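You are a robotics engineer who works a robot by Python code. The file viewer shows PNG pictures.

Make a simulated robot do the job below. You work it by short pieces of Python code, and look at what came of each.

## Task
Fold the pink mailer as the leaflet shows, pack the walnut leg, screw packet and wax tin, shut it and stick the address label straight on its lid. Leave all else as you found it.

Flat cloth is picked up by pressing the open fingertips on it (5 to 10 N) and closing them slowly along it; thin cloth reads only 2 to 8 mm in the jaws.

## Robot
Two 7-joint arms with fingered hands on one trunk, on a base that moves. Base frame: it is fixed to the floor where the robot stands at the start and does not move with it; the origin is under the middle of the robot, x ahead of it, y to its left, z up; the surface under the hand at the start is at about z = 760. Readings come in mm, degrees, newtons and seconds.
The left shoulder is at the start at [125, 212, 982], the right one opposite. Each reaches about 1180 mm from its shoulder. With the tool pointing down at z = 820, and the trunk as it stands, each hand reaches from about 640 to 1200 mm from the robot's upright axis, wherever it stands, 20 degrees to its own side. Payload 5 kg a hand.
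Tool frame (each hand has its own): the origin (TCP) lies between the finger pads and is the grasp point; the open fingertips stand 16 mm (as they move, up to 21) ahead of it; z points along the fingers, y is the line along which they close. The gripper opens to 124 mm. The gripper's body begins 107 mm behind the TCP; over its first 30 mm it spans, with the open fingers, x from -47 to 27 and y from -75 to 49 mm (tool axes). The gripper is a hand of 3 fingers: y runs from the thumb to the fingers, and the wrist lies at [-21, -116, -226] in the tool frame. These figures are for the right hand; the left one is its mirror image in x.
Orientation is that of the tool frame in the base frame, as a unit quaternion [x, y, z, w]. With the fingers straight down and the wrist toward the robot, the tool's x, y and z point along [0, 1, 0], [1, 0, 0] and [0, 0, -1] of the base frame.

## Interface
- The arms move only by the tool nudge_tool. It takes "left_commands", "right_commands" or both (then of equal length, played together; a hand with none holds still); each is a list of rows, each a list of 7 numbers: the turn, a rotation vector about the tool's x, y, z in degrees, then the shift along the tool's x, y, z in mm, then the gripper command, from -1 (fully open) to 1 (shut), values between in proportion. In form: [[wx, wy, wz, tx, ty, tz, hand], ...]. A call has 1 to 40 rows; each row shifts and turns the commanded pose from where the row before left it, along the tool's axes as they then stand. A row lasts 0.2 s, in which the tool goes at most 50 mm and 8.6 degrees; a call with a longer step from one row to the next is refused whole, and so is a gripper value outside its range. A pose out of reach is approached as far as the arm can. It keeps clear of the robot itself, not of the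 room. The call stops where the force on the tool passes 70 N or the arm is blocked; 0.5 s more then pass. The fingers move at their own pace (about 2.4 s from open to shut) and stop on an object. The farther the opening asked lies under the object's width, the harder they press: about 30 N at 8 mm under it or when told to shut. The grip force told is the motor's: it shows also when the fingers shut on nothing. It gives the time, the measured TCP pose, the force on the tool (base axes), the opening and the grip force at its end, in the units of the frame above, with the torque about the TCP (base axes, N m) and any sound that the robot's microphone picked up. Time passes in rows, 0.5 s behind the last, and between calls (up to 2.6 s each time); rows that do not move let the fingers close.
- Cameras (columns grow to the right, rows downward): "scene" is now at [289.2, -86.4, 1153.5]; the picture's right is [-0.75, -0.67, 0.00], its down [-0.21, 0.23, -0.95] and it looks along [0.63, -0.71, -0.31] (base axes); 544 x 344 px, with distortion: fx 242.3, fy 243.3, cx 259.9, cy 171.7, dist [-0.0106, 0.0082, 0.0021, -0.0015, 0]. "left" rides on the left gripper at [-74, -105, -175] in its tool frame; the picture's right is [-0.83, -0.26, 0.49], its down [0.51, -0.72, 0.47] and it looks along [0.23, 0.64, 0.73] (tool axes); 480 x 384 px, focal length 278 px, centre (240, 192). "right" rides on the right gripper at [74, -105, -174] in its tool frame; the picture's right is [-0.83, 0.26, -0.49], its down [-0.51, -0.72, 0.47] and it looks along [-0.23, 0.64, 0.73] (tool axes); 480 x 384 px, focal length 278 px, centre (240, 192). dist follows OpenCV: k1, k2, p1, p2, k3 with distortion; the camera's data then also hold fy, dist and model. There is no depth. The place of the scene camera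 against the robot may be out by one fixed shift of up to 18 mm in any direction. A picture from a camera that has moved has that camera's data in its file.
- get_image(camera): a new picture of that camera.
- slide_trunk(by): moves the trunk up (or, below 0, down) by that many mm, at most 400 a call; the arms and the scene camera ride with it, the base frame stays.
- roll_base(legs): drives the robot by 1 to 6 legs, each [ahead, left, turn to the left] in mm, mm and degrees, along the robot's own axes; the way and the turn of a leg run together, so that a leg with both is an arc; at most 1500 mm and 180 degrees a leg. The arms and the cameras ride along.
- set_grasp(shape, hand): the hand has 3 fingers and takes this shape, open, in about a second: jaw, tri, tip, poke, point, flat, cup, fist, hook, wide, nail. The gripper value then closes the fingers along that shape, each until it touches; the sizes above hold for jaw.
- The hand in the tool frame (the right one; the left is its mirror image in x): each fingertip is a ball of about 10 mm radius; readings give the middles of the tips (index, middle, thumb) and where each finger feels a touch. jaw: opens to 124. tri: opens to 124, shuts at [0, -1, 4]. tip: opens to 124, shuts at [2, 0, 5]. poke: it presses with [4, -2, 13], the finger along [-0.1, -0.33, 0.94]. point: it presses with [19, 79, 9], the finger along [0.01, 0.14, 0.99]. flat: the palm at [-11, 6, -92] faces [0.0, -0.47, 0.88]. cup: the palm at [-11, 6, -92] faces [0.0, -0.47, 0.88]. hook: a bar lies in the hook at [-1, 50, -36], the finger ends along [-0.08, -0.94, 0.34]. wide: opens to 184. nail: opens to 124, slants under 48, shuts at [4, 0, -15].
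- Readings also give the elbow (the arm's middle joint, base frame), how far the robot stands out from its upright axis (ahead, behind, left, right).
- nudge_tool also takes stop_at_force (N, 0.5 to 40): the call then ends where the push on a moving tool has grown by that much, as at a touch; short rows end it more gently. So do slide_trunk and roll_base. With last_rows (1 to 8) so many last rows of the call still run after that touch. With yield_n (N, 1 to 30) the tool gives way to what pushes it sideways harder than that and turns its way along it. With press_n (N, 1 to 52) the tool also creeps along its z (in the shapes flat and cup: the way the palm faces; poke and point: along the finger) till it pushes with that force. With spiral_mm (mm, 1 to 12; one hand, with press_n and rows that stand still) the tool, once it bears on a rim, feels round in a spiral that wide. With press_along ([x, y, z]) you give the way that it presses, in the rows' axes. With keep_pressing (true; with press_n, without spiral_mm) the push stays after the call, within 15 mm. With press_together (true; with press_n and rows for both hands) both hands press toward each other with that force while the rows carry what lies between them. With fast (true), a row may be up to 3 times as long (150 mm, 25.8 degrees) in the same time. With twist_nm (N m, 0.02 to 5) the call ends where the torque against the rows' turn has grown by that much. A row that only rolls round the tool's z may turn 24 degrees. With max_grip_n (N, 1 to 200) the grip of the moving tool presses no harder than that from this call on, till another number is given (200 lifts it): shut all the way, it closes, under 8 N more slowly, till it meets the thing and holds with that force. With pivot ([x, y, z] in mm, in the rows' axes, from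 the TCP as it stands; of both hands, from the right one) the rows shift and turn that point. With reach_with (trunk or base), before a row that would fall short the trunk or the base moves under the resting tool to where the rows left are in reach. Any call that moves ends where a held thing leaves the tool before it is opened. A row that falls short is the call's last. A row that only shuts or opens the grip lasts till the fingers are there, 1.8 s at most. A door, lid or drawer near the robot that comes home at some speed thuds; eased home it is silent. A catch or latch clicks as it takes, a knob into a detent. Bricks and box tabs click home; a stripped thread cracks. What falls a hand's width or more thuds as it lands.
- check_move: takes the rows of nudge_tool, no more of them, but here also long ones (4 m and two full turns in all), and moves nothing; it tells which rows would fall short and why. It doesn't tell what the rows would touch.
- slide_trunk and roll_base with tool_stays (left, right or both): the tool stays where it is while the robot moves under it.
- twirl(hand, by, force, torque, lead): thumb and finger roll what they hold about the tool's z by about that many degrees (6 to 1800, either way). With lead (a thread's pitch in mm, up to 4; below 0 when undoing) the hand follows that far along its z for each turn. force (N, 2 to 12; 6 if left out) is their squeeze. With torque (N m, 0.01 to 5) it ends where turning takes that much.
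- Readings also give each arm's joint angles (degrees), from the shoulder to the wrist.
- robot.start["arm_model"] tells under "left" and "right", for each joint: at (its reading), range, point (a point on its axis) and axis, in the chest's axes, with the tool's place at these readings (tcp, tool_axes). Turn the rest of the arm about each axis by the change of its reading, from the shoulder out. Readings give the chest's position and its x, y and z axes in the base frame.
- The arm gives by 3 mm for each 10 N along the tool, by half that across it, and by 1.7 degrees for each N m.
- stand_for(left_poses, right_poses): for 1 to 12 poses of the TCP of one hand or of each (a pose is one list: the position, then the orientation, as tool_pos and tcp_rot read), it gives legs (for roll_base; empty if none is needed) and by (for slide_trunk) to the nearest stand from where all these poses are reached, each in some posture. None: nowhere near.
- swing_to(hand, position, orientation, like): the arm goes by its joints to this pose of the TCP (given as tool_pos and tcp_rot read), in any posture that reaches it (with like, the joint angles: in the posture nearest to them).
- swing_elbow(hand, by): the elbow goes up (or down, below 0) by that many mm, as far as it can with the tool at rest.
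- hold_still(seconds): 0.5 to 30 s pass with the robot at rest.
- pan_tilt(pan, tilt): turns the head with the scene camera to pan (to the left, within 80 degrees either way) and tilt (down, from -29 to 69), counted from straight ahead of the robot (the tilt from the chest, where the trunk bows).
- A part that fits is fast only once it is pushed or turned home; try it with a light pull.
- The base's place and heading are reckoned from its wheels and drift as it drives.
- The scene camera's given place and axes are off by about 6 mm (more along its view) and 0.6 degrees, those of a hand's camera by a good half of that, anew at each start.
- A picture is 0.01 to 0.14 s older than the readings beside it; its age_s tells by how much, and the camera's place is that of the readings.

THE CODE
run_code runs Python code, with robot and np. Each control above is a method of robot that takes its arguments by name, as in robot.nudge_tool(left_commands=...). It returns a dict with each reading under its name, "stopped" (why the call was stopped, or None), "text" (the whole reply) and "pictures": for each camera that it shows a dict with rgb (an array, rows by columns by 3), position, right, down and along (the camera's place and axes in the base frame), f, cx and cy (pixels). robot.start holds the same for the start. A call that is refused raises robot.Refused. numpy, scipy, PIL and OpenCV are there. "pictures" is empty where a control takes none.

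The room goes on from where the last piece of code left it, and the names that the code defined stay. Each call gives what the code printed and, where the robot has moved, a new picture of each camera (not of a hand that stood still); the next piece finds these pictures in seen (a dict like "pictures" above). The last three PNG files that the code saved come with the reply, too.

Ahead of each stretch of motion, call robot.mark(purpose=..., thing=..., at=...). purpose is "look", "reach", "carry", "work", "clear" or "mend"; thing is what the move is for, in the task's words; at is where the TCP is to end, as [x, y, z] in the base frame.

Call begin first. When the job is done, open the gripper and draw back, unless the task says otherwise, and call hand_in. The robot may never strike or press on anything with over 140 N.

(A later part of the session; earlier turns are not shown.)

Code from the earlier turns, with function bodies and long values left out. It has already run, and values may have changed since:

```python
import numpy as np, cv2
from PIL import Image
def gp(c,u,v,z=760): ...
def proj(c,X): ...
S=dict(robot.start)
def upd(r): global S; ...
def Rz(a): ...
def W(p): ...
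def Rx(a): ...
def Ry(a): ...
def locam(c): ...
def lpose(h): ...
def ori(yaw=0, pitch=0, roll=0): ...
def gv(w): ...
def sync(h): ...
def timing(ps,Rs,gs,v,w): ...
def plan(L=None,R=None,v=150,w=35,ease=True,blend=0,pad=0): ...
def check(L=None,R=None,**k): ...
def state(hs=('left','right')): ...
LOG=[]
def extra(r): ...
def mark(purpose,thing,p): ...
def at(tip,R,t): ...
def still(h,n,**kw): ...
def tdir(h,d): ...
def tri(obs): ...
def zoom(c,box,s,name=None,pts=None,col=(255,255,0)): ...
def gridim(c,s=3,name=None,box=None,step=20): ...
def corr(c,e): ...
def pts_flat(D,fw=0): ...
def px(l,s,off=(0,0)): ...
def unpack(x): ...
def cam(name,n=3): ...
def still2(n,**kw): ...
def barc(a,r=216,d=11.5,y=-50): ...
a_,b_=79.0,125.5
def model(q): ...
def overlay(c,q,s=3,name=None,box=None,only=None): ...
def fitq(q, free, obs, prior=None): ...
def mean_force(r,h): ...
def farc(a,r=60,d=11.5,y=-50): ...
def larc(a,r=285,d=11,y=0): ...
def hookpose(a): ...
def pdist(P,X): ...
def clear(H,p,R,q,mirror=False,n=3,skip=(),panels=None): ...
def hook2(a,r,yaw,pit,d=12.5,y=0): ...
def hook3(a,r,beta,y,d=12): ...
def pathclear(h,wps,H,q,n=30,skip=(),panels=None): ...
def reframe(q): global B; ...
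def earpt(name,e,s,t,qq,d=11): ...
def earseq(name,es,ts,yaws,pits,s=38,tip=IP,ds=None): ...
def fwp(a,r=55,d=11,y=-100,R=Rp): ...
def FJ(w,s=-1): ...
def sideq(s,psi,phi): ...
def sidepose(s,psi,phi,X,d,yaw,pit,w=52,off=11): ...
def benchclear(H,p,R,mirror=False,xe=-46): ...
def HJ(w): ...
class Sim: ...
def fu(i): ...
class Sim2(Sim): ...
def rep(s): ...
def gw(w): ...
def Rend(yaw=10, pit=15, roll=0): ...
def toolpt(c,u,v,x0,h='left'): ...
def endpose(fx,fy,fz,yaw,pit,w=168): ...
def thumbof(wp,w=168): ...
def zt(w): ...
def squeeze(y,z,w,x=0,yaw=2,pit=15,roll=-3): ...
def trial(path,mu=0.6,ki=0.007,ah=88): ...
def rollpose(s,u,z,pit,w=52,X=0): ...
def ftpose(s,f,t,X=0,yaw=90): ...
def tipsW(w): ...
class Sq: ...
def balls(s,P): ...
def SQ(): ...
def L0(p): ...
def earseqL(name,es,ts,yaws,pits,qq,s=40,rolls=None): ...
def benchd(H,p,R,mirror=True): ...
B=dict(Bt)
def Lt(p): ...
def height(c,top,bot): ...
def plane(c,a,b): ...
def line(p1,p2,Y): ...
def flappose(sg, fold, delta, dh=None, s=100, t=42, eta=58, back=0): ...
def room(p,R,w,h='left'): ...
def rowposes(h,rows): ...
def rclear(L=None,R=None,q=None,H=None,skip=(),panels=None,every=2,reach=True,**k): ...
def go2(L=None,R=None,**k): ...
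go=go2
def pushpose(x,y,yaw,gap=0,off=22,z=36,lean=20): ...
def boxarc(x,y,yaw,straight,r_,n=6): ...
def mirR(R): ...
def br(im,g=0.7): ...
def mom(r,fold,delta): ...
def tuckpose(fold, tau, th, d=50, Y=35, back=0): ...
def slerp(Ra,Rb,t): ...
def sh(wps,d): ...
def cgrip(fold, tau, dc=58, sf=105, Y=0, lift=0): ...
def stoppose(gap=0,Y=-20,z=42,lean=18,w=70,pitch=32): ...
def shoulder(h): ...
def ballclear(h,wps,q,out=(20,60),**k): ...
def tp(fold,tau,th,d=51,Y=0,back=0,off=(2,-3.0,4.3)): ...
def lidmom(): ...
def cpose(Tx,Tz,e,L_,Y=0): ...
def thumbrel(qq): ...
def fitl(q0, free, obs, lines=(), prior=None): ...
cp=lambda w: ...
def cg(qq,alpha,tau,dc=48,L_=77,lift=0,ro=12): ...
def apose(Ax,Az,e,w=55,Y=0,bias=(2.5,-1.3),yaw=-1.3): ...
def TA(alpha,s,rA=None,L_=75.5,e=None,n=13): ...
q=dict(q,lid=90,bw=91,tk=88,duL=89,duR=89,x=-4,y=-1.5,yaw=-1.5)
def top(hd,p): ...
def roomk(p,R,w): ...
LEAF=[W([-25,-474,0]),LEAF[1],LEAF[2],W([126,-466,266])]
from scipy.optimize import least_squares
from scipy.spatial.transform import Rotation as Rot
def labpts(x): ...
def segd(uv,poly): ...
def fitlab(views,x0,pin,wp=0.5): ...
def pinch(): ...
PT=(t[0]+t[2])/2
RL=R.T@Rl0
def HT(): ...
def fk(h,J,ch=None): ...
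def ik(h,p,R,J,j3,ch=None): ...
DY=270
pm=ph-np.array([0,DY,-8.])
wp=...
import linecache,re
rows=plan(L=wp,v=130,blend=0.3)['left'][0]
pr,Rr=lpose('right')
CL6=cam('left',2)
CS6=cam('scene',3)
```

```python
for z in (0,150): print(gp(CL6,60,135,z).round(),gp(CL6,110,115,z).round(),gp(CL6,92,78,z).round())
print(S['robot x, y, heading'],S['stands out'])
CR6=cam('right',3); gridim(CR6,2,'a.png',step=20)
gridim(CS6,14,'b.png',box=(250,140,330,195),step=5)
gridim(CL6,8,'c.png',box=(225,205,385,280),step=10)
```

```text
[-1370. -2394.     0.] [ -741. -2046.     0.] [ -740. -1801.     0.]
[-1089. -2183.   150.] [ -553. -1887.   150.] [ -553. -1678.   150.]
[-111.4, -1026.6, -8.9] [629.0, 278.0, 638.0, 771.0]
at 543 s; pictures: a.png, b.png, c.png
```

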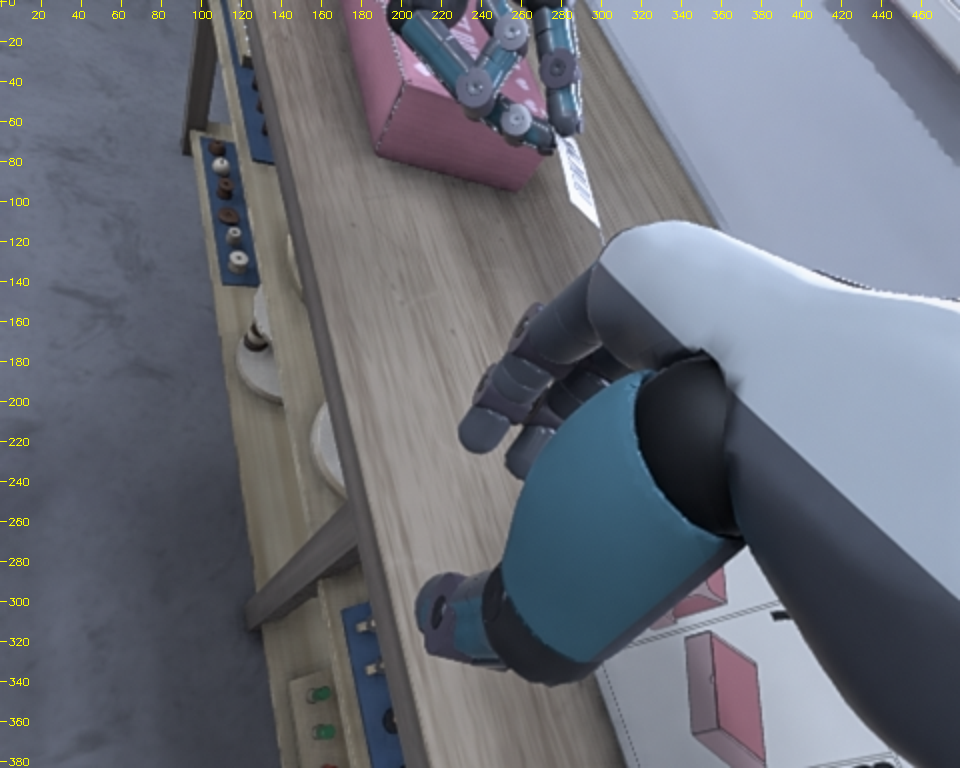

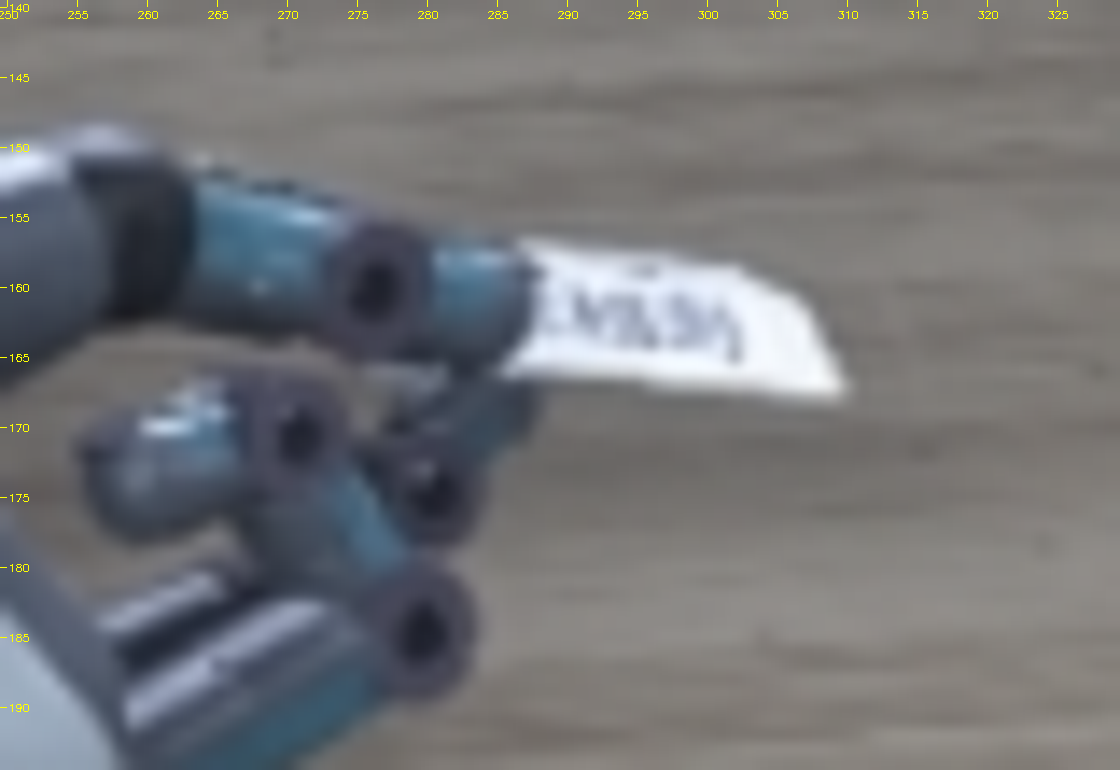

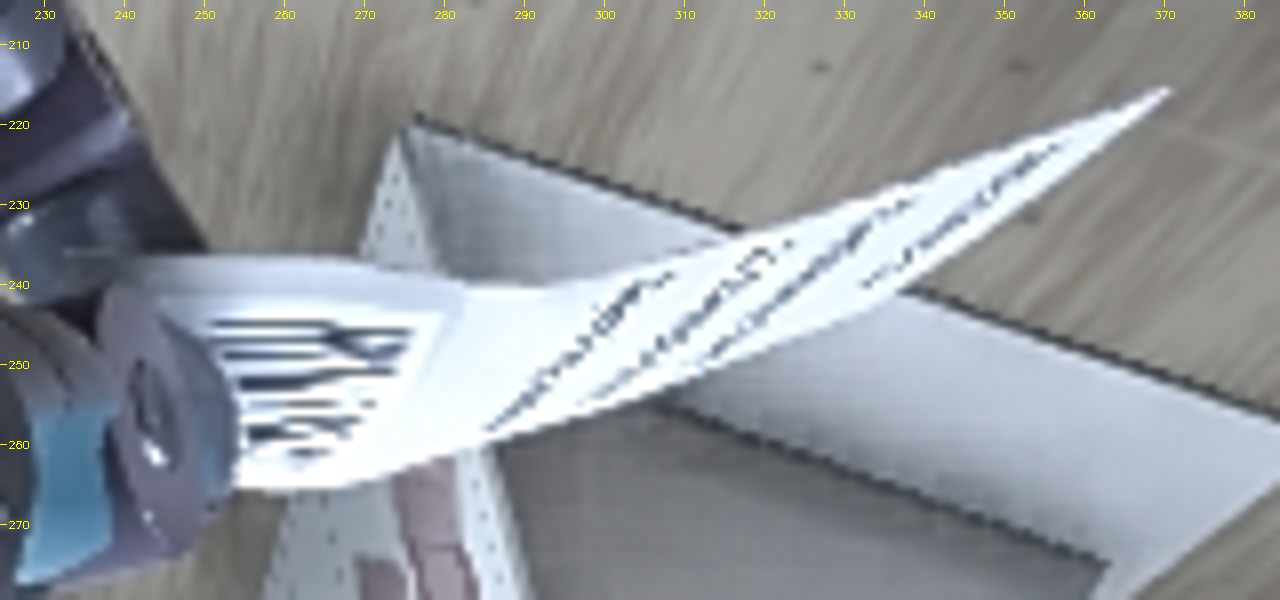

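```python
NS=6
def labpts(x):
    Rl=Rot.from_rotvec(np.radians(x[2:5])).as_matrix(); o=x[5:8]
    P=[np.array([-x[0],0,0.])]; ang=0
    for i in range(NS):
        if i: ang+=np.radians(x[7+i])
        P.append(P[-1]+120/NS*np.array([np.cos(ang),0,-np.sin(ang)]))
    P=np.array(P)
    return (P+[0,x[1],0])@Rl.T+o,(P+[0,x[1]-80,0])@Rl.T+o,Rl
def fitlab(views,x0,pin,wp=0.5,wb=0.04,extra_=None):
    def res(x):
        Lf,Rg,Rl=labpts(x); out=[]
        for c,d in views:
            pl=proj(c,Lf); pr=proj(c,Rg); w=d.get('w',1); o=[]
            for k,uv in d.items():
                if k=='NL': o+=list(pl[0]-uv)
                if k=='FL': o+=list(pl[-1]-uv)
                if k=='NR': o+=list(pr[0]-uv)
                if k=='FR': o+=list(pr[-1]-uv)
                if k=='L': o+=[segd(np.array(u,float),pl) for u in uv]
                if k=='R': o+=[segd(np.array(u,float),pr) for u in uv]
                if k=='N': o+=[segd(np.array(u,float),np.array([pl[0],pr[0]])) for u in uv]
                if k=='F': o+=[segd(np.array(u,float),np.array([pl[-1],pr[-1]])) for u in uv]
            out+=[w*v for v in o]
        out+=list((x[5:8]-pin)*wp)+[(x[0]-9)*0.2,(x[1]-9)*0.2]+list(x[8:]*wb)
        if extra_: out+=list(extra_(Lf,Rg))
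        return np.array(out)
    r=least_squares(res,x0); return r.x,r.fun
gridim(CR6,9,'a.png',box=(230,30,330,135),step=10)
l6=locam(CL6); s6=locam(CS6); r6=locam(CR6)
vL=(l6,dict(NL=(232.5,236),FL=(370.7,215.5),FR=(336,242.5),L=[(250,236.3),(268,236.5),(280,239),(293,240.3),(318,233.5),(345,224.5)],R=[(254,265),(265,265.7),(285,259.7),(310,251.5)]))
vS=(s6,dict(NR=(310,167.7),N=[(286,166.3)],R=[(307,161),(302,158.3)],w=0.7))
x6,f=fitlab([vL,vS],np.r_[9,9,0,20,0,pinch(),0,10,5,0,0],pinch())
print(x6.round(1),f.round(1)); Lf,Rg,Rl=labpts(x6); print(Lf.round(1),Rg.round(1),Rl.round(2),sep='\n')
print(proj(r6,Lf).round(1).tolist(),proj(r6,Rg).round(1).tolist(),sep='\n')
```

```text
[   8.8   14.4    6.1   24.3   -1.4  -51.3 -261.9  160.1  -12.3   28.
  -14.8   38.2  -30.6] [ 0.1  0.5  2.6 -1.6 -2.4  1.1  0.1 -1.2 -1.   1.1 -0.1  0.7  1.4 -0.
 -0.3 -0.9  2.1  0.8 -0.5 -0.9 -0.2 -0.6  0.6 -1.4 -0.   1.1 -0.5  1.1
 -0.6  1.5 -1.2]
[[ -58.7 -247.6  165.1]
 [ -40.5 -247.6  156.9]
 [ -20.9 -248.1  152.7]
 [  -5.6 -247.6  139.8]
 [  12.5 -247.6  131.3]
 [  21.4 -246.3  113.5]
 [  38.2 -246.   102.6]]
[[ -62.4 -327.1  157.3]
 [ -44.2 -327.2  149. ]
 [ -24.6 -327.7  144.9]
 [  -9.3 -327.1  132. ]
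 [   8.8 -327.1  123.5]
 [  17.7 -325.8  105.7]
 [  34.5 -325.5   94.8]]
[[ 0.91  0.05  0.41]
 [-0.    0.99 -0.11]
 [-0.41  0.1   0.91]]
[[270.3, 51.8], [277.4, 61.0], [286.6, 67.6], [288.8, 77.2], [294.1, 84.5], [290.7, 93.8], [294.0, 100.6]]
[[284.5, 103.9], [291.5, 111.4], [300.8, 116.5], [302.5, 124.4], [307.7, 130.3], [303.4, 138.0], [306.4, 143.5]]
at 543 s; pictures: a.png
```

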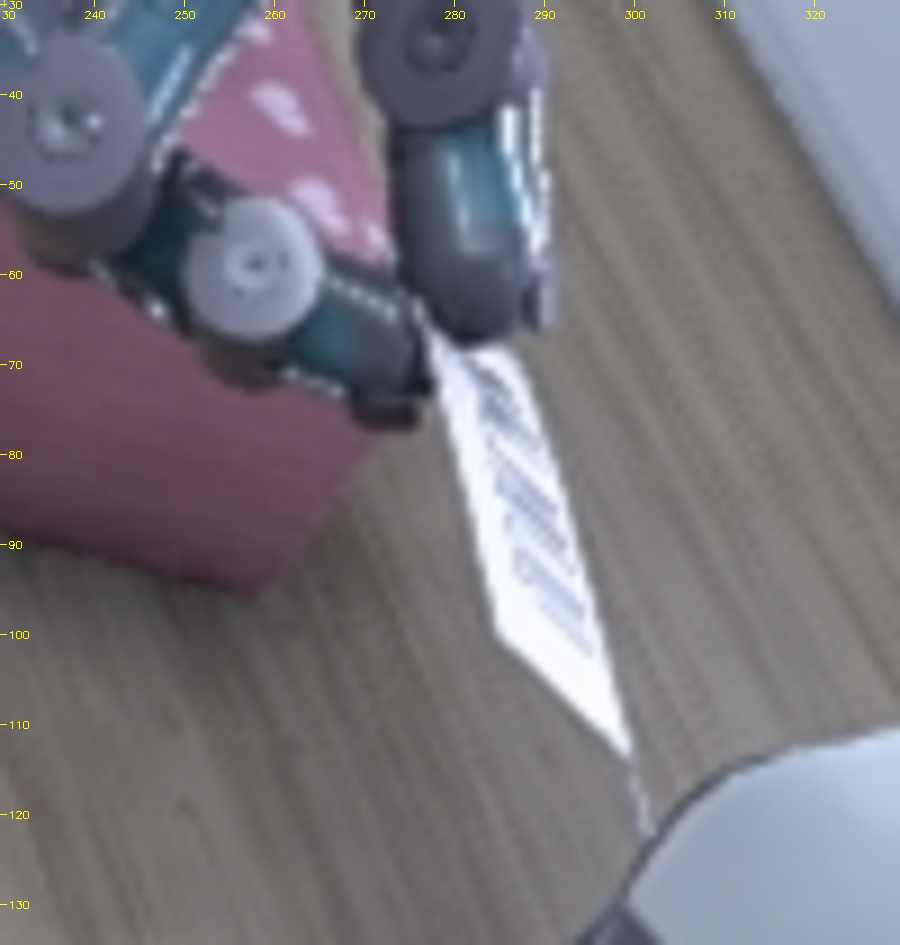

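```python
NS=3
vL=(l6,dict(NL=(232.5,236),FL=(370.7,215.5),FR=(336,242.5),L=[(250,236.3),(288,240),(318,233.5),(345,224.5)],R=[(254,265),(265,265.7),(285,259.7),(310,251.5)]))
vR=(r6,dict(NR=(284.7,100),N=[(277,66.5),(275.5,63)],R=[(299.3,113.3),(301.8,122)],w=0.5))
vS=(s6,dict(NR=(310,167.7),N=[(286,166.3)],R=[(307,161),(302,158.3)],w=0.5))
for views in ([vL],[vL,vS,vR]):
    x6,f=fitlab(views,np.r_[9,9,0,20,0,pinch(),15,5],pinch())
    print(x6.round(1),f.round(1)); Lf,Rg,Rl=labpts(x6); print(Lf.round(1).tolist(),Rg.round(1).tolist(),Rl.round(2),sep='\n')
    print(proj(r6,Lf).round(1).tolist(),proj(r6,Rg).round(1).tolist(),sep='\n')
print(pinch(),proj(r6,pinch()),proj(s6,pinch()),proj(l6,pinch()))
```

```text
[   9.1    7.6    6.4   16.4   -1.   -51.6 -262.8  158.    21.2    4.4] [-0.5 -0.1  1.4 -0.9 -1.4  0.7 -1.6 -0.7  0.7  0.2  0.9  0.4 -0.4 -0.8
 -0.7  0.2 -2.4  0.  -0.3  0.8  0.2]
[[-60.0, -255.3, 161.3], [-21.7, -255.3, 150.0], [10.0, -253.8, 125.7], [39.8, -251.9, 99.0]]
[[-62.7, -334.8, 152.8], [-24.3, -334.8, 141.5], [7.4, -333.3, 117.1], [37.1, -331.4, 90.4]]
[[ 0.96  0.03  0.28]
 [-0.    0.99 -0.11]
 [-0.28  0.11  0.95]]
[[269.6, 58.2], [286.6, 72.8], [291.9, 90.1], [294.5, 105.2]]
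[[284.1, 111.6], [301.2, 122.8], [305.5, 136.5], [307.0, 148.6]]
[   9.8   14.7    5.6   19.1   -2.8  -50.9 -262.   161.    18.5    5.5] [-0.7  0.4  3.4 -1.8 -2.9  0.9 -1.6 -0.2  0.8  0.1 -0.1  0.1 -0.5 -0.8
  1.5  0.7 -0.4 -0.7 -0.3 -0.4  1.2 -1.4 -1.1 -0.8  0.1 -0.4  0.6 -0.9
  0.2  1.1  0.7  0.2]
[[-59.2, -247.1, 165.5], [-21.4, -248.4, 152.4], [10.3, -248.3, 128.0], [39.5, -247.7, 100.7]]
[[-64.3, -326.6, 158.5], [-26.5, -327.9, 145.4], [5.2, -327.8, 121.0], [34.5, -327.3, 93.7]]
[[ 0.94  0.06  0.32]
 [-0.03  0.99 -0.1 ]
 [-0.33  0.09  0.94]]
[[270.1, 51.1], [286.2, 67.8], [291.8, 86.2], [294.2, 102.5]]
[[283.9, 102.5], [300.1, 116.1], [304.9, 131.4], [306.3, 144.9]]
[ -50.13996258 -263.14121348  162.76804644] [[278.19979034  63.78648573]] [[283.74536806 164.03690753]] [[242.48043477 246.45552388]]
at 543 s; pictures: none, as the robot has not moved
```

```python
p,R=lpose('left')
for nm,a,b in (('DIP',(280.5,174.5),(258,59)),('PIP',(279.7,184.7),(237,43.5)),('thumb IP',(276.5,160),(278,34)),('mid DIP',(271,170.5),(256,17))):
    X,e=tri([(s6,*a),(r6,*b)]); print(nm,X.round(1),e,'tool',(R.T@(X-p)).round(1))
im=gridim(CS6,9,None,box=(200,130,330,220))
for k,(x,r_) in HJ(0).items():
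    X=p+R@(np.array(x)*[-1,1,1]); uv=proj(s6,X)[0]; rr=r_/((X-s6['position'])@s6['along'])*242
    c=((uv-[200,130]+.5)*9).astype(int); cv2.circle(im,tuple(int(v) for v in c),int(rr*9),(0,255,0),1); cv2.putText(im,k,tuple(int(v) for v in c),0,0.5,(255,255,0),1)
Image.fromarray(im).save('a.png')
im=gridim(CR6,6,None,box=(170,0,330,130))
for k,(x,r_) in HJ(0).items():
    X=p+R@(np.array(x)*[-1,1,1]); uv=proj(r6,X)[0]; rr=r_/((X-r6['position'])@r6['along'])*278
    c=((uv-[170,0]+.5)*6).astype(int); cv2.circle(im,tuple(int(v) for v in c),int(rr*6),(0,255,0),1); cv2.putText(im,k,tuple(int(v) for v in c),0,0.5,(255,255,0),1)
Image.fromarray(im).save('b.png')
```

```text
DIP [ -73.5 -254.1  154.7] [[0.0, -0.0], [-0.1, -0.0]] tool [  3.3  16.9 -15.3]
PIP [-106.8 -248.9  161.3] [[0.0, -0.0], [-0.1, -0.0]] tool [ 24.8  30.  -38.8]
thumb IP [ -61.7 -244.8  187.3] [[-0.0, 0.2], [0.4, -0.2]] tool [  8.8 -17.6 -23.9]
mid DIP [ -91.1 -231.2  188.4] [[0.0, -0.0], [-0.0, -0.0]] tool [ 20.2  -3.6 -50.9]
at 543 s; pictures: a.png, b.png
```

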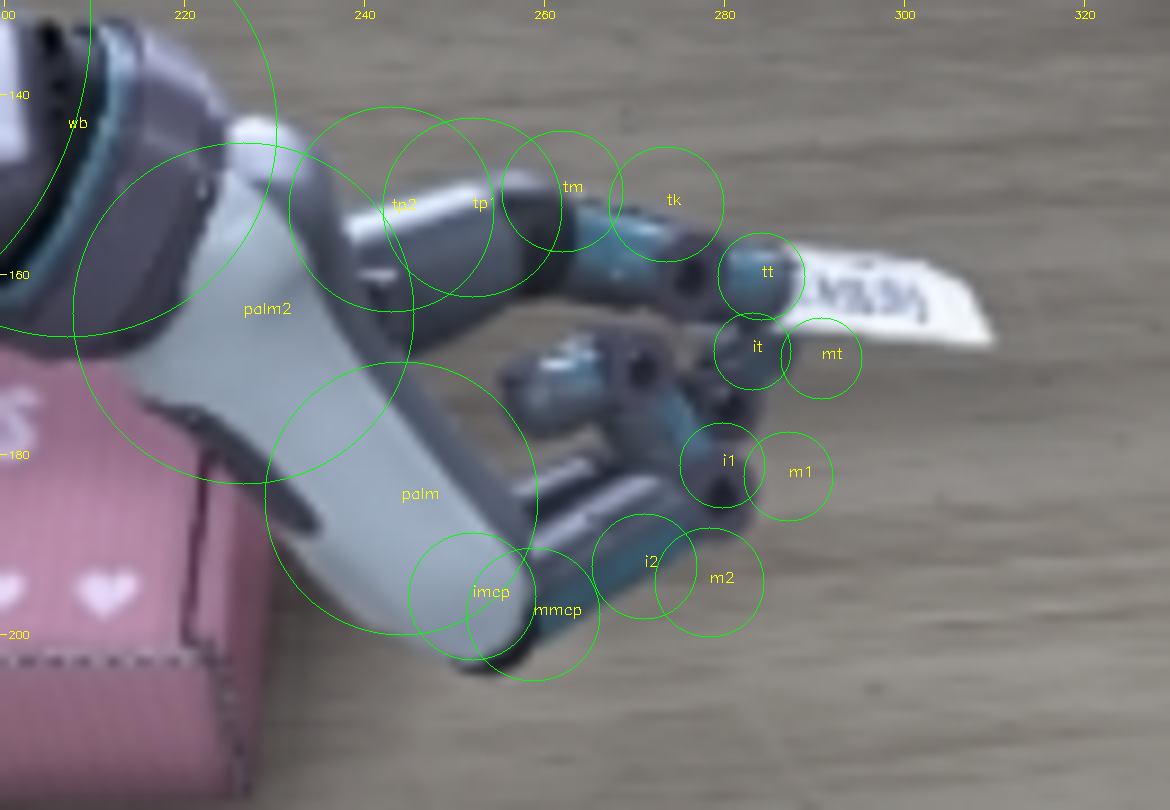

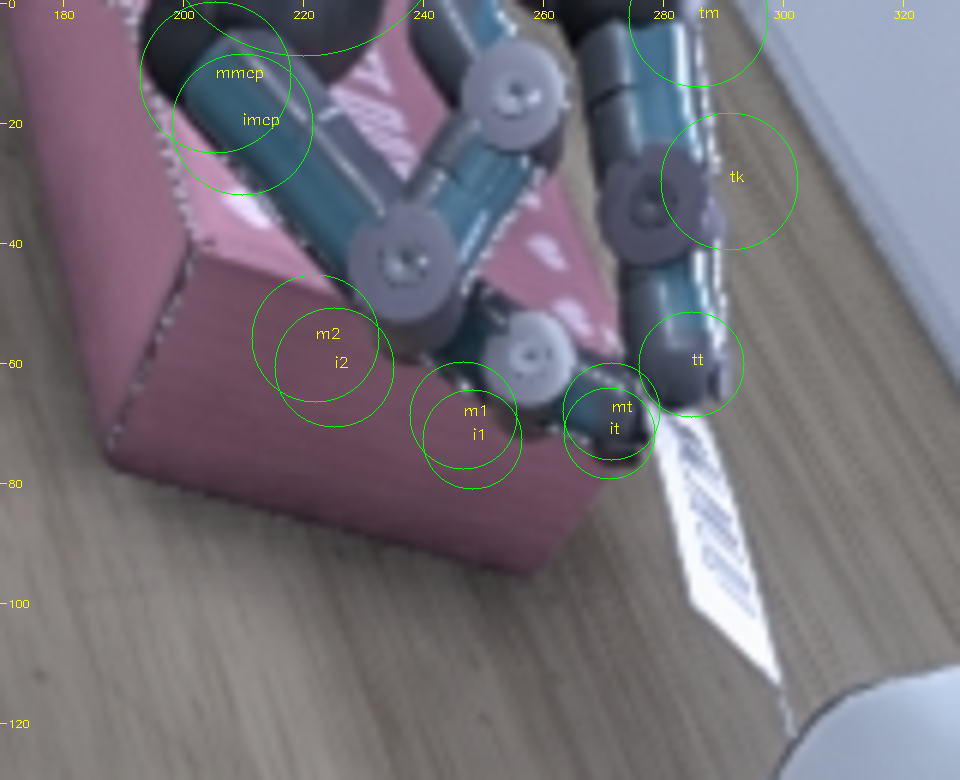

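```python
p,R=lpose('left'); t=np.array(S['left_fingertips']); PT=(t[0]+t[2])/2
Rl=Rot.from_rotvec(np.radians([6.0,17.5,-1.7])).as_matrix(); RL=R.T@Rl
HTIP={k:v for k,v in HJ(0).items() if k not in('mt','m1')}
HTIP.update(it=((4,6,3),9),i1=((5,17,-15),12),i2=((7,31,-38),14),m2=((-16,30,-39),14),i3=((8,37,-65),13),imcp=((8,42,-90),17),mmcp=((-17,42,-90),17))
def lhand(pin,th,yaw=-1.5,roll=0):
    Rt=Rz(yaw)@Rx(roll)@Ry(th)@RL.T; return np.array(pin,float)-Rt@PT,Rt
for th,hz in ((18,143),(25,120),(30,112),(33,110),(36,108)):
    pp,Rt=lhand([-46,10,hz],th); print(th,hz,Rt[:,2].round(2),clear(HTIP,pp,Rt,q,mirror=True,n=4))
p1,R1=lhand([-46,10-DY,174],18)
mark('carry','address label',p1+[0,DY,0])
r=go(L=[(p1,R1,1.0)],v=60)
# leg along local +Y, in the robot's own axes
hd=S['robot x, y, heading'][2]; d=Rz(B['yaw']-hd)@np.array([0,DY,0.])
r=upd(robot.roll_base(legs=[[float(d[0]),float(d[1]),0]])); LOG.append(r); sync('left'); sync('right'); print(r['stopped'],S['robot x, y, heading']); state(); print(S['left_touch'],S['left_fingertips'])
CL7=cam('left',3); CS7=cam('scene',3); CR7=cam('right',3)
overlay(CL7,q,3,'a.png',only=('lid','fw','st')); overlay(CS7,q,6,'b.png',box=(170,100,370,250),only=('lid','fw','st')); overlay(CR7,q,3,'c.png',box=(100,0,400,200),only=('lid','fw','st'))
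```

```text
18 143 [ 0.55 -0.83 -0.14] [(30, 'i2', 'fw'), (33, 'i3', 'fw'), (37, 'imcp', 'fw'), (42, 'i1', 'lid')]
25 120 [ 0.52 -0.83 -0.21] [(12, 'i2', 'fw'), (20, 'i3', 'fw'), (21, 'i1', 'lid'), (28, 'it', 'lid')]
30 112 [ 0.5  -0.82 -0.26] [(7, 'i2', 'fw'), (15, 'i1', 'lid'), (19, 'i3', 'fw'), (21, 'it', 'lid')]
33 110 [ 0.49 -0.82 -0.29] [(8, 'i2', 'fw'), (14, 'i1', 'lid'), (19, 'it', 'lid'), (20, 'i3', 'fw')]
36 108 [ 0.47 -0.82 -0.31] [(8, 'i2', 'fw'), (13, 'i1', 'lid'), (17, 'it', 'lid'), (21, 'i3', 'fw')]
left err [-1.  -1.9 -1.7] ang 0.3
t 544.1 stopped None
left: p=[-50.4, -261.0, 172.6] z=[0.55, -0.82, -0.15] y=[-0.58, -0.24, -0.78] F=[1.3, -0.3, -0.1] w=5.6 gf=15.0
   tips=[[-49.9, -263.3, 165.3], [-94.9, -208.7, 192.6], [-44.0, -260.5, 179.4]] J=[100, 52, -82, 128, 84, -38, -143] el=[-257.0, 361.0, 309.0]
  >> left_touch: [[-3.3, 0.0, 3.1], -, [-2.3, -1.4, 2.9]]
  >> left joints allow a turn about the tool's z of: [160.0, -240.0]
None [-75.1, -751.0, -8.8]
left: p=[-47.1, 15.2, 172.5] z=[0.55, -0.82, -0.14] y=[-0.58, -0.25, -0.78] F=[-0.9, -0.4, -1.1] w=3.3 gf=15.2
   tips=[[-46.4, 12.2, 164.6], [-91.5, 67.6, 192.4], [-39.8, 15.3, 179.2]] J=[100, 52, -82, 128, 84, -38, -143] el=[-255.0, 643.0, 312.0]
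right: p=[-163.1, -211.7, 146.1] z=[0.0, -0.01, -1.0] y=[0.57, 0.82, -0.01] F=[-0.6, 0.4, -0.1] w=50.6 gf=0.1
   tips=[[-149.9, -178.3, 141.1], [-130.7, -192.1, 140.3], [-184.1, -241.2, 143.5]] J=[78, 88, -54, 135, 92, -50, -13] el=[-547.0, -607.0, 404.0]
[[-1.9, 0.1, 3.1], None, [-1.4, -1.1, 2.1]] [[-3.7, 6.5, 3.9], [12.4, -2.8, -70.4], [-0.3, -9.4, 2.9]]
at 547 s; pictures: scene, right, left, a.png, b.png, c.png
```

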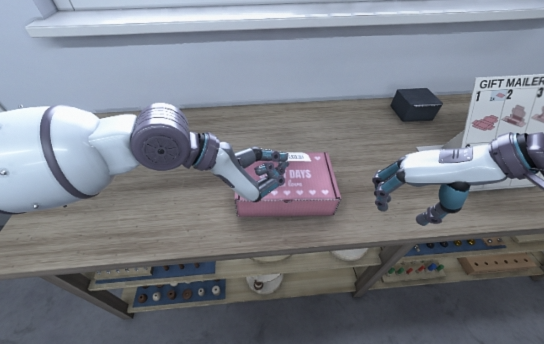

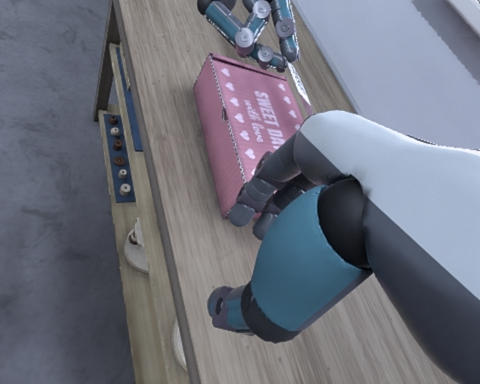

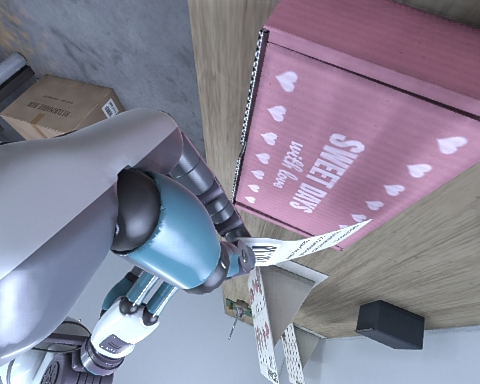

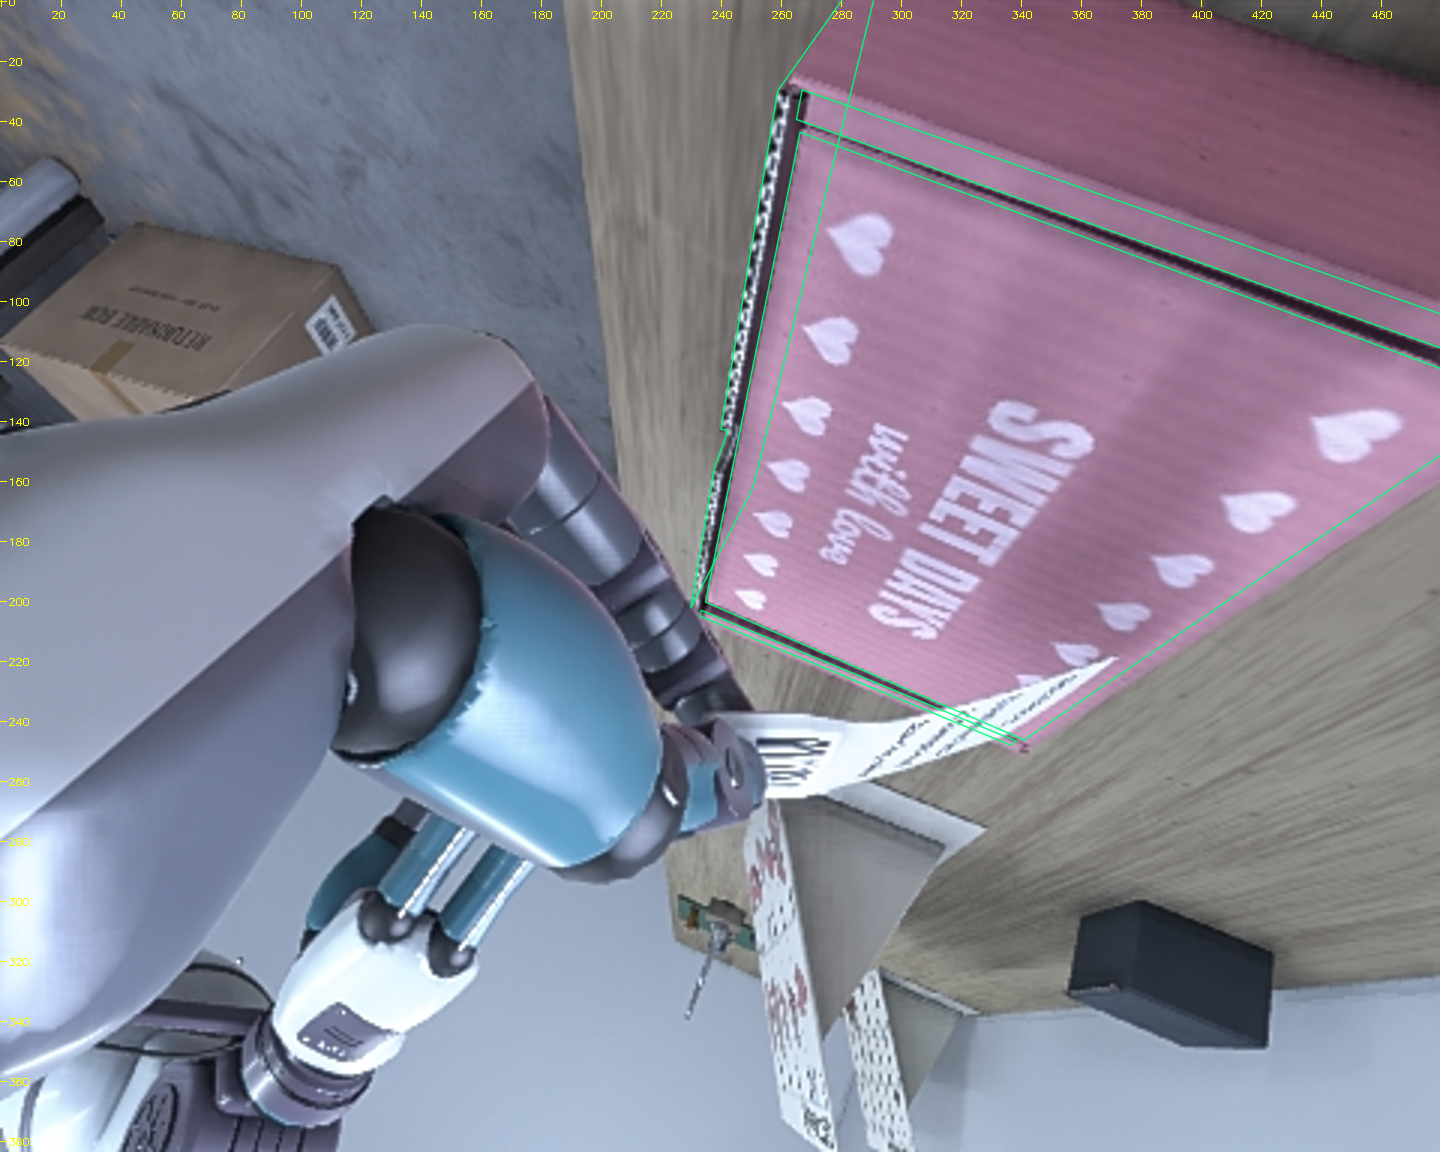

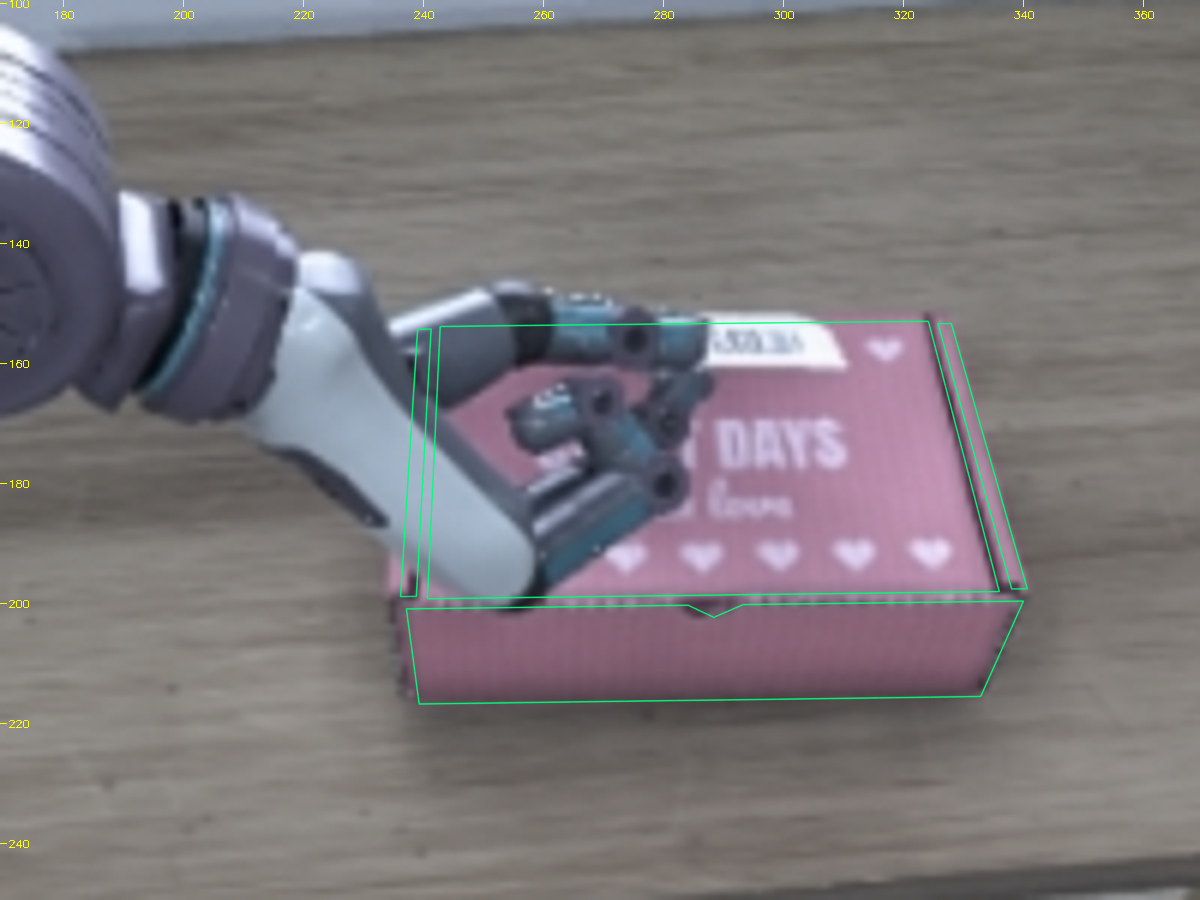

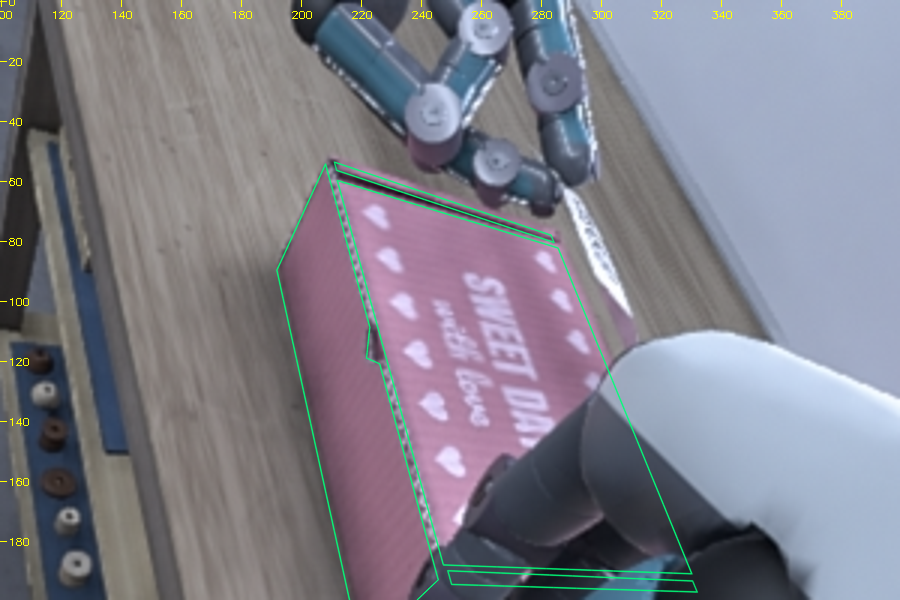

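```python
l7=locam(CL7); s7=locam(CS7); r7=locam(CR7)
for nm,uv,z in (('FLc',(266.8,43),76),('left',(370,82.5),77),('left',(479,122.5),78),('back',(479,162),78),('back',(400,212),78),('back',(345,246),78),('FRc',(235.5,200),76),('right',(300,228.5),77)):
    print(nm,gp(l7,*uv,z).round(1))
for nm,uv,z in (('BR',(323.5,152),78),('FR',(335,198),76),('h1',(324.5,191.3),76),('h2',(273.5,192.3),76)):
    print('scene',nm,gp(s7,*uv,z).round(1))
for uv in ((286,81),(276.5,113),(268.5,138),(262.5,157.7),(257,174),(253,187.7),(249.7,199.3),(451,144.7),(419,170),(394,189.3),(374,205),(358.5,217.5)): print('heart',gp(l7,*uv,77).round(1))
gridim(CL7,8,'a.png',box=(225,205,385,280),step=10); gridim(CS7,14,'b.png',box=(260,135,340,185),step=5); gridim(CR7,9,'c.png',box=(250,35,340,135),step=10)
```

```text
FLc [-75.4 117.   76. ]
left [ -7.1 114.2  77. ]
left [ 59.7 112.4  78. ]
back [82.  85.2 78. ]
back [78.9  0.8 78. ]
back [  73.7 -111.6   78. ]
FRc [ -80.5 -109.8   76. ]
right [  13.2 -115.3   77. ]
scene BR [  73.6 -117.    78. ]
scene FR [ -83.4 -111.5   76. ]
scene h1 [-62.4 -90.5  76. ]
scene h2 [-60.3  35.2  76. ]
heart [-57.1  95.7  77. ]
heart [-57.7  64.8  77. ]
heart [-58.7  33.5  77. ]
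heart [-59.4   2.9  77. ]
heart [-60.7 -28.4  77. ]
heart [-61.3 -59.4  77. ]
heart [-61.8 -90.4  77. ]
heart [59.8 90.2 77. ]
heart [59.  58.8 77. ]
heart [57.8 27.3 77. ]
heart [56.9 -5.  77. ]
heart [ 56.2 -36.4  77. ]
at 547 s; pictures: a.png, b.png, c.png
```

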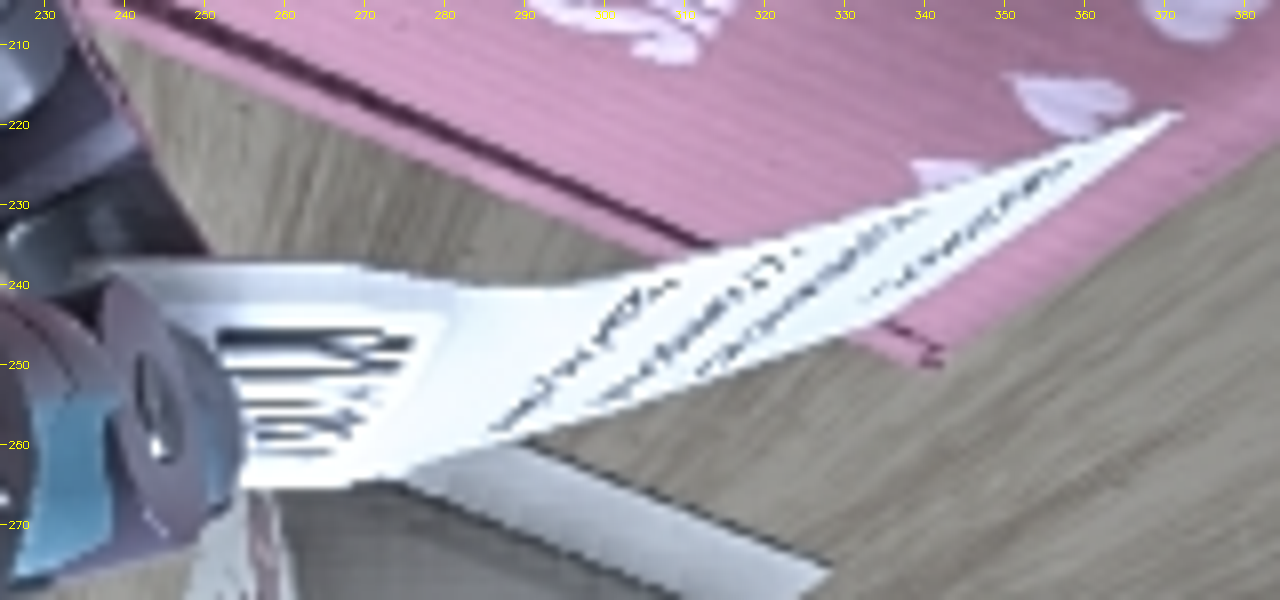

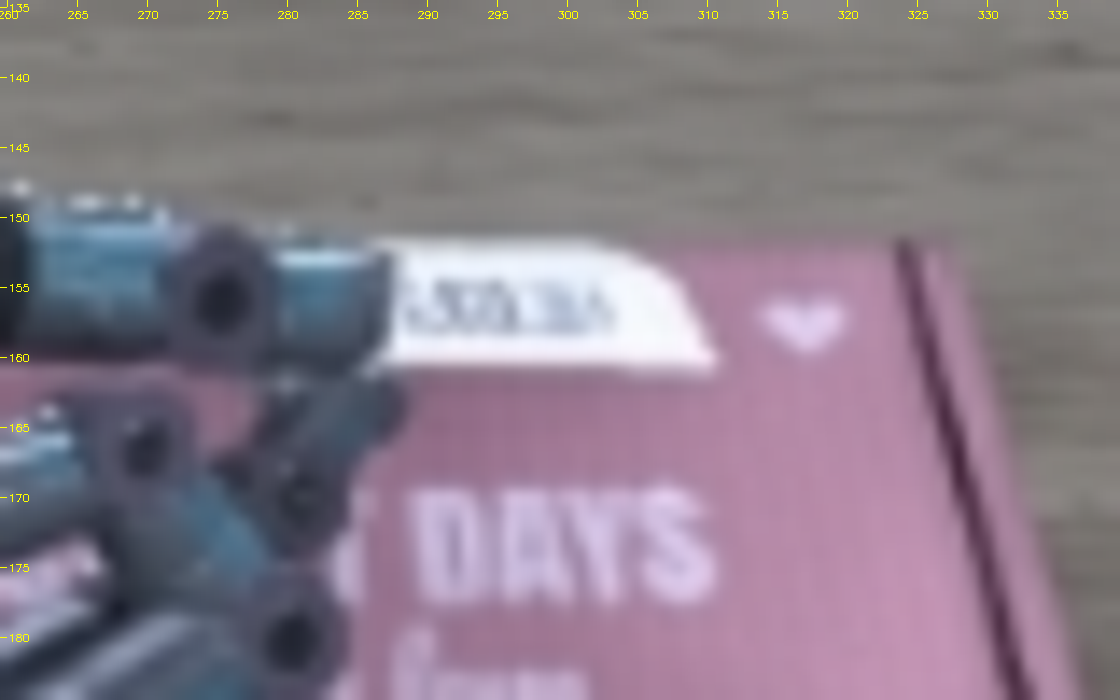

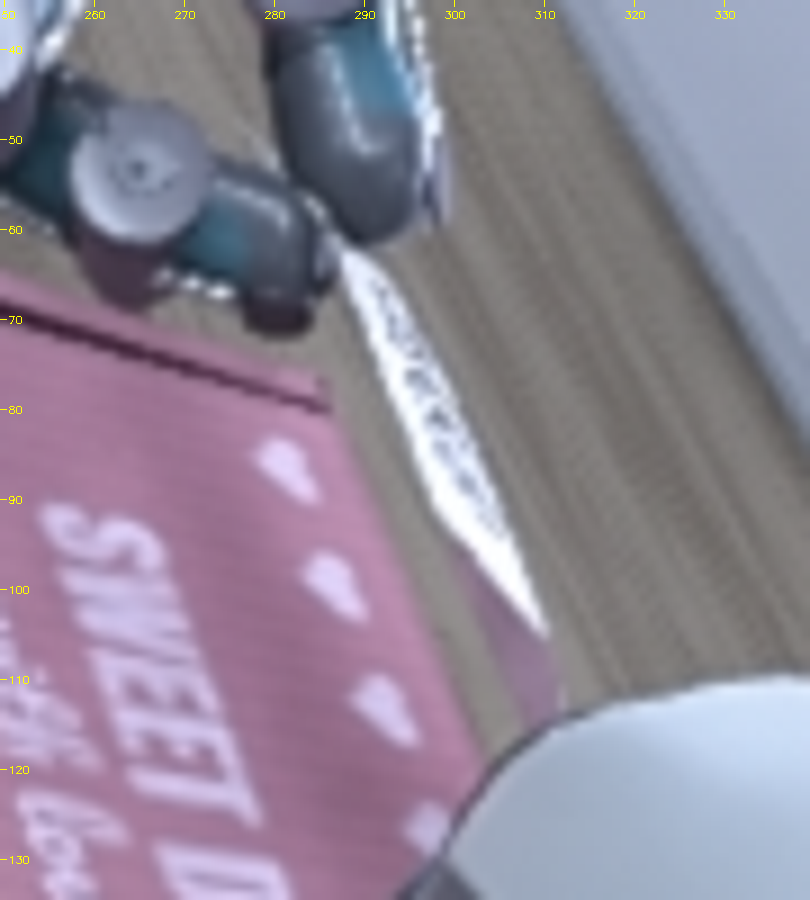

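```python
vL=(l7,dict(NL=(233.5,237),FL=(372.5,218.5),FR=(335,244.5),L=[(250,237),(288,240.3),(318,234.7),(346,226.3)],R=[(256,265.5),(267,265.3),(289,259.7),(312,252.3)]))
vR=(r7,dict(NR=(298.3,91.5),N=[(287,62),(284,57)],R=[(310.3,105),(312.3,114)],w=0.5))
vS=(s7,dict(NR=(310.7,160.7),N=[(286,161)],R=[(307.5,155),(303,152)],w=0.5))
for views in ([vL],[vL,vS,vR]):
    x7,f=fitlab(views,np.r_[9,9,0,20,0,pinch(),15,5],pinch())
    print(x7.round(1),f.round(1)); Lf,Rg,Rl=labpts(x7); print(Lf.round(1).tolist(),Rg.round(1).tolist(),Rl.round(3),sep='\n')
print(pinch())
print(tri([(r7,298.3,91.5),(s7,310.7,160.7)]))
```

```text
[  9.1  10.4   0.3  18.7  -1.6 -44.5  14.  168.   18.    4.7] [-0.2 -0.1  0.7 -1.1 -0.8  0.9 -1.4 -0.7  0.6 -0.   0.9  0.2  0.  -0.7
 -0.7  0.1 -1.9  0.   0.3  0.7  0.2]
[[-52.8, 24.6, 170.9], [-14.9, 23.5, 158.1], [17.2, 22.6, 134.2], [47.2, 21.7, 107.8]]
[[-55.1, -55.4, 170.9], [-17.2, -56.5, 158.1], [14.9, -57.4, 134.2], [44.9, -58.3, 107.8]]
[[ 0.947  0.029  0.321]
 [-0.027  1.    -0.009]
 [-0.321 -0.     0.947]]
[ 10.   16.6  -0.5  21.   -3.2 -43.7  15.  170.8  15.6   5.5] [-0.5  0.5  2.5 -1.9 -2.   1.2 -1.6 -0.2  0.8 -0.1  0.   0.2 -0.2 -0.7
  1.3  0.6 -0.5 -1.  -0.9 -0.8  0.6 -1.6 -1.2 -0.9  0.3 -0.3  0.6 -0.6
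  0.2  1.5  0.6  0.2]
[[-52.2, 32.1, 174.1], [-14.9, 29.9, 159.7], [17.2, 27.8, 135.8], [46.8, 25.7, 109.0]]
[[-56.4, -47.8, 175.5], [-19.1, -50.0, 161.1], [12.9, -52.1, 137.3], [42.5, -54.2, 110.5]]
[[ 0.932  0.053  0.359]
 [-0.056  0.998 -0.002]
 [-0.359 -0.018  0.933]]
[-43.13995015  13.74101639 171.91427224]
(array([-51.14164532, -43.29519927, 174.22356914]), [[-0.4, 0.1], [0.0, -0.2]])
at 547 s; pictures: none, as the robot has not moved
```

```python
q=dict(q,x=-1.5,y=0.0)
p,R=lpose('left'); t=np.array(S['left_fingertips']); PT=(t[0]+t[2])/2
RL=R.T@(Rz(-2.2)@Ry(19.3))
wl=[(*lhand(pin,th),1.0) for pin,th in (((-31.5,8,146),19),((-32.5,8,141),19.5),((-40.5,8.3,131),24),((-44.5,8.4,121),29),((-45.5,8.4,113.5),32))]
Rr=ori(88.5,1,0); g28=gv(28)
wr=[(np.array([-60,-195,160.]),ori(70,0,0),gv(40)),(np.array([32,-125,150.]),ori(85,1,0),g28),(np.array([37,-22,120.]),Rr,g28)]
rclear(L=wl,R=wr,q=q,H={'left':HTIP},v=90,blend=0.3)
ballclear('right',wr,q,v=90,blend=0.3)
pl=plan(L=wl,R=wr,v=90,blend=0.3)
for (pa,Ra,_),(pb,Rb,wb) in list(zip(rowposes('left',pl['left'][0]),rowposes('right',pl['right'][0])))[1::4]:
    A=[(pa+Ra@(np.array(x)*[-1,1,1]),r_) for x,r_ in HTIP.values()]; Bq=[(pb+Rb@np.array(x),r_) for x,r_ in HJ(wb).values()]
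    pin=pa+Ra@PT; h1=pin+(Ra@RL)[:,0]*31; far=np.array([58,pin[1],max(78,pin[2]-63)])
    lab=[a+(b-a)*s+[0,dy,0] for a,b in((pin,h1),(h1,far)) for s in np.linspace(0,1,6) for dy in(12,-15,-40,-68)]
    print(pin.round(),pb.round(),'hands %.0f'%min(np.linalg.norm(a-b)-ra-rb for a,ra in A for b,rb in Bq),'label %.0f'%min(np.linalg.norm(a-b)-rb for a in lab for b,rb in Bq))
```

```text
left 20 rows; min box (10, 'i2', 'fw') leaflet 475 bench 86
    57i2/fw 54i2/fw 51i2/fw 48i2/fw 45i2/fw 42i2/fw 39i2/fw 36i2/fw 33i2/fw 30i2/fw 27i2/fw 25i2/fw 23i2/fw 21i2/fw 19i2/fw 17i2/fw 15i2/fw 14i2/fw 12i2/fw 10i2/fw
right 20 rows; min box (27, 'tt', 'lid') leaflet 207 bench 105
    88m1/soR 84it/soR 79it/soR 76it/soR 76it/soR 75it/stR 73it/stR 70it/soR 66it/stR 63it/soR 61mt/stR 60mt/siR 58mt/lid 54tt/soR 49tt/stR 44tt/lid 40tt/lid 35tt/lid 30tt/lid 27tt/lid
every row is in reach
left fingertips at the last pose, as now bent (base frame): [[519.0, -906.0, 868.0], [486.0, -847.0, 906.0], [528.0, -905.0, 881.0]]
right fingertips at the last pose, as now bent (base frame): [[598.0, -911.0, 875.0], [622.0, -914.0, 875.0], [595.0, -982.0, 876.0]]
right forearm box/leaflet/bench [ 81. 188. 138.] end [ 81. 207. 144.]
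[-42.  13. 170.] [-155. -210.  147.] hands 160 label 116
[-40.  12. 164.] [-121. -205.  152.] hands 146 label 97
[-37.  11. 158.] [ -87. -199.  156.] hands 133 label 83
[-37.  10. 151.] [ -55. -189.  158.] hands 120 label 71
[-38.  10. 146.] [ -27. -170.  156.] hands 103 label 57
[-38.   9. 139.] [   1. -149.  153.] hands 91 label 45
[-39.   8. 133.] [  24. -126.  149.] hands 82 label 43
[-41.   8. 127.] [ 33. -97. 142.] hands 68 label 31
[-44.   8. 121.] [ 35. -63. 132.] hands 52 label 26
[-45.   8. 115.] [ 37. -30. 122.] hands 41 label 22
at 547 s; pictures: scene
```

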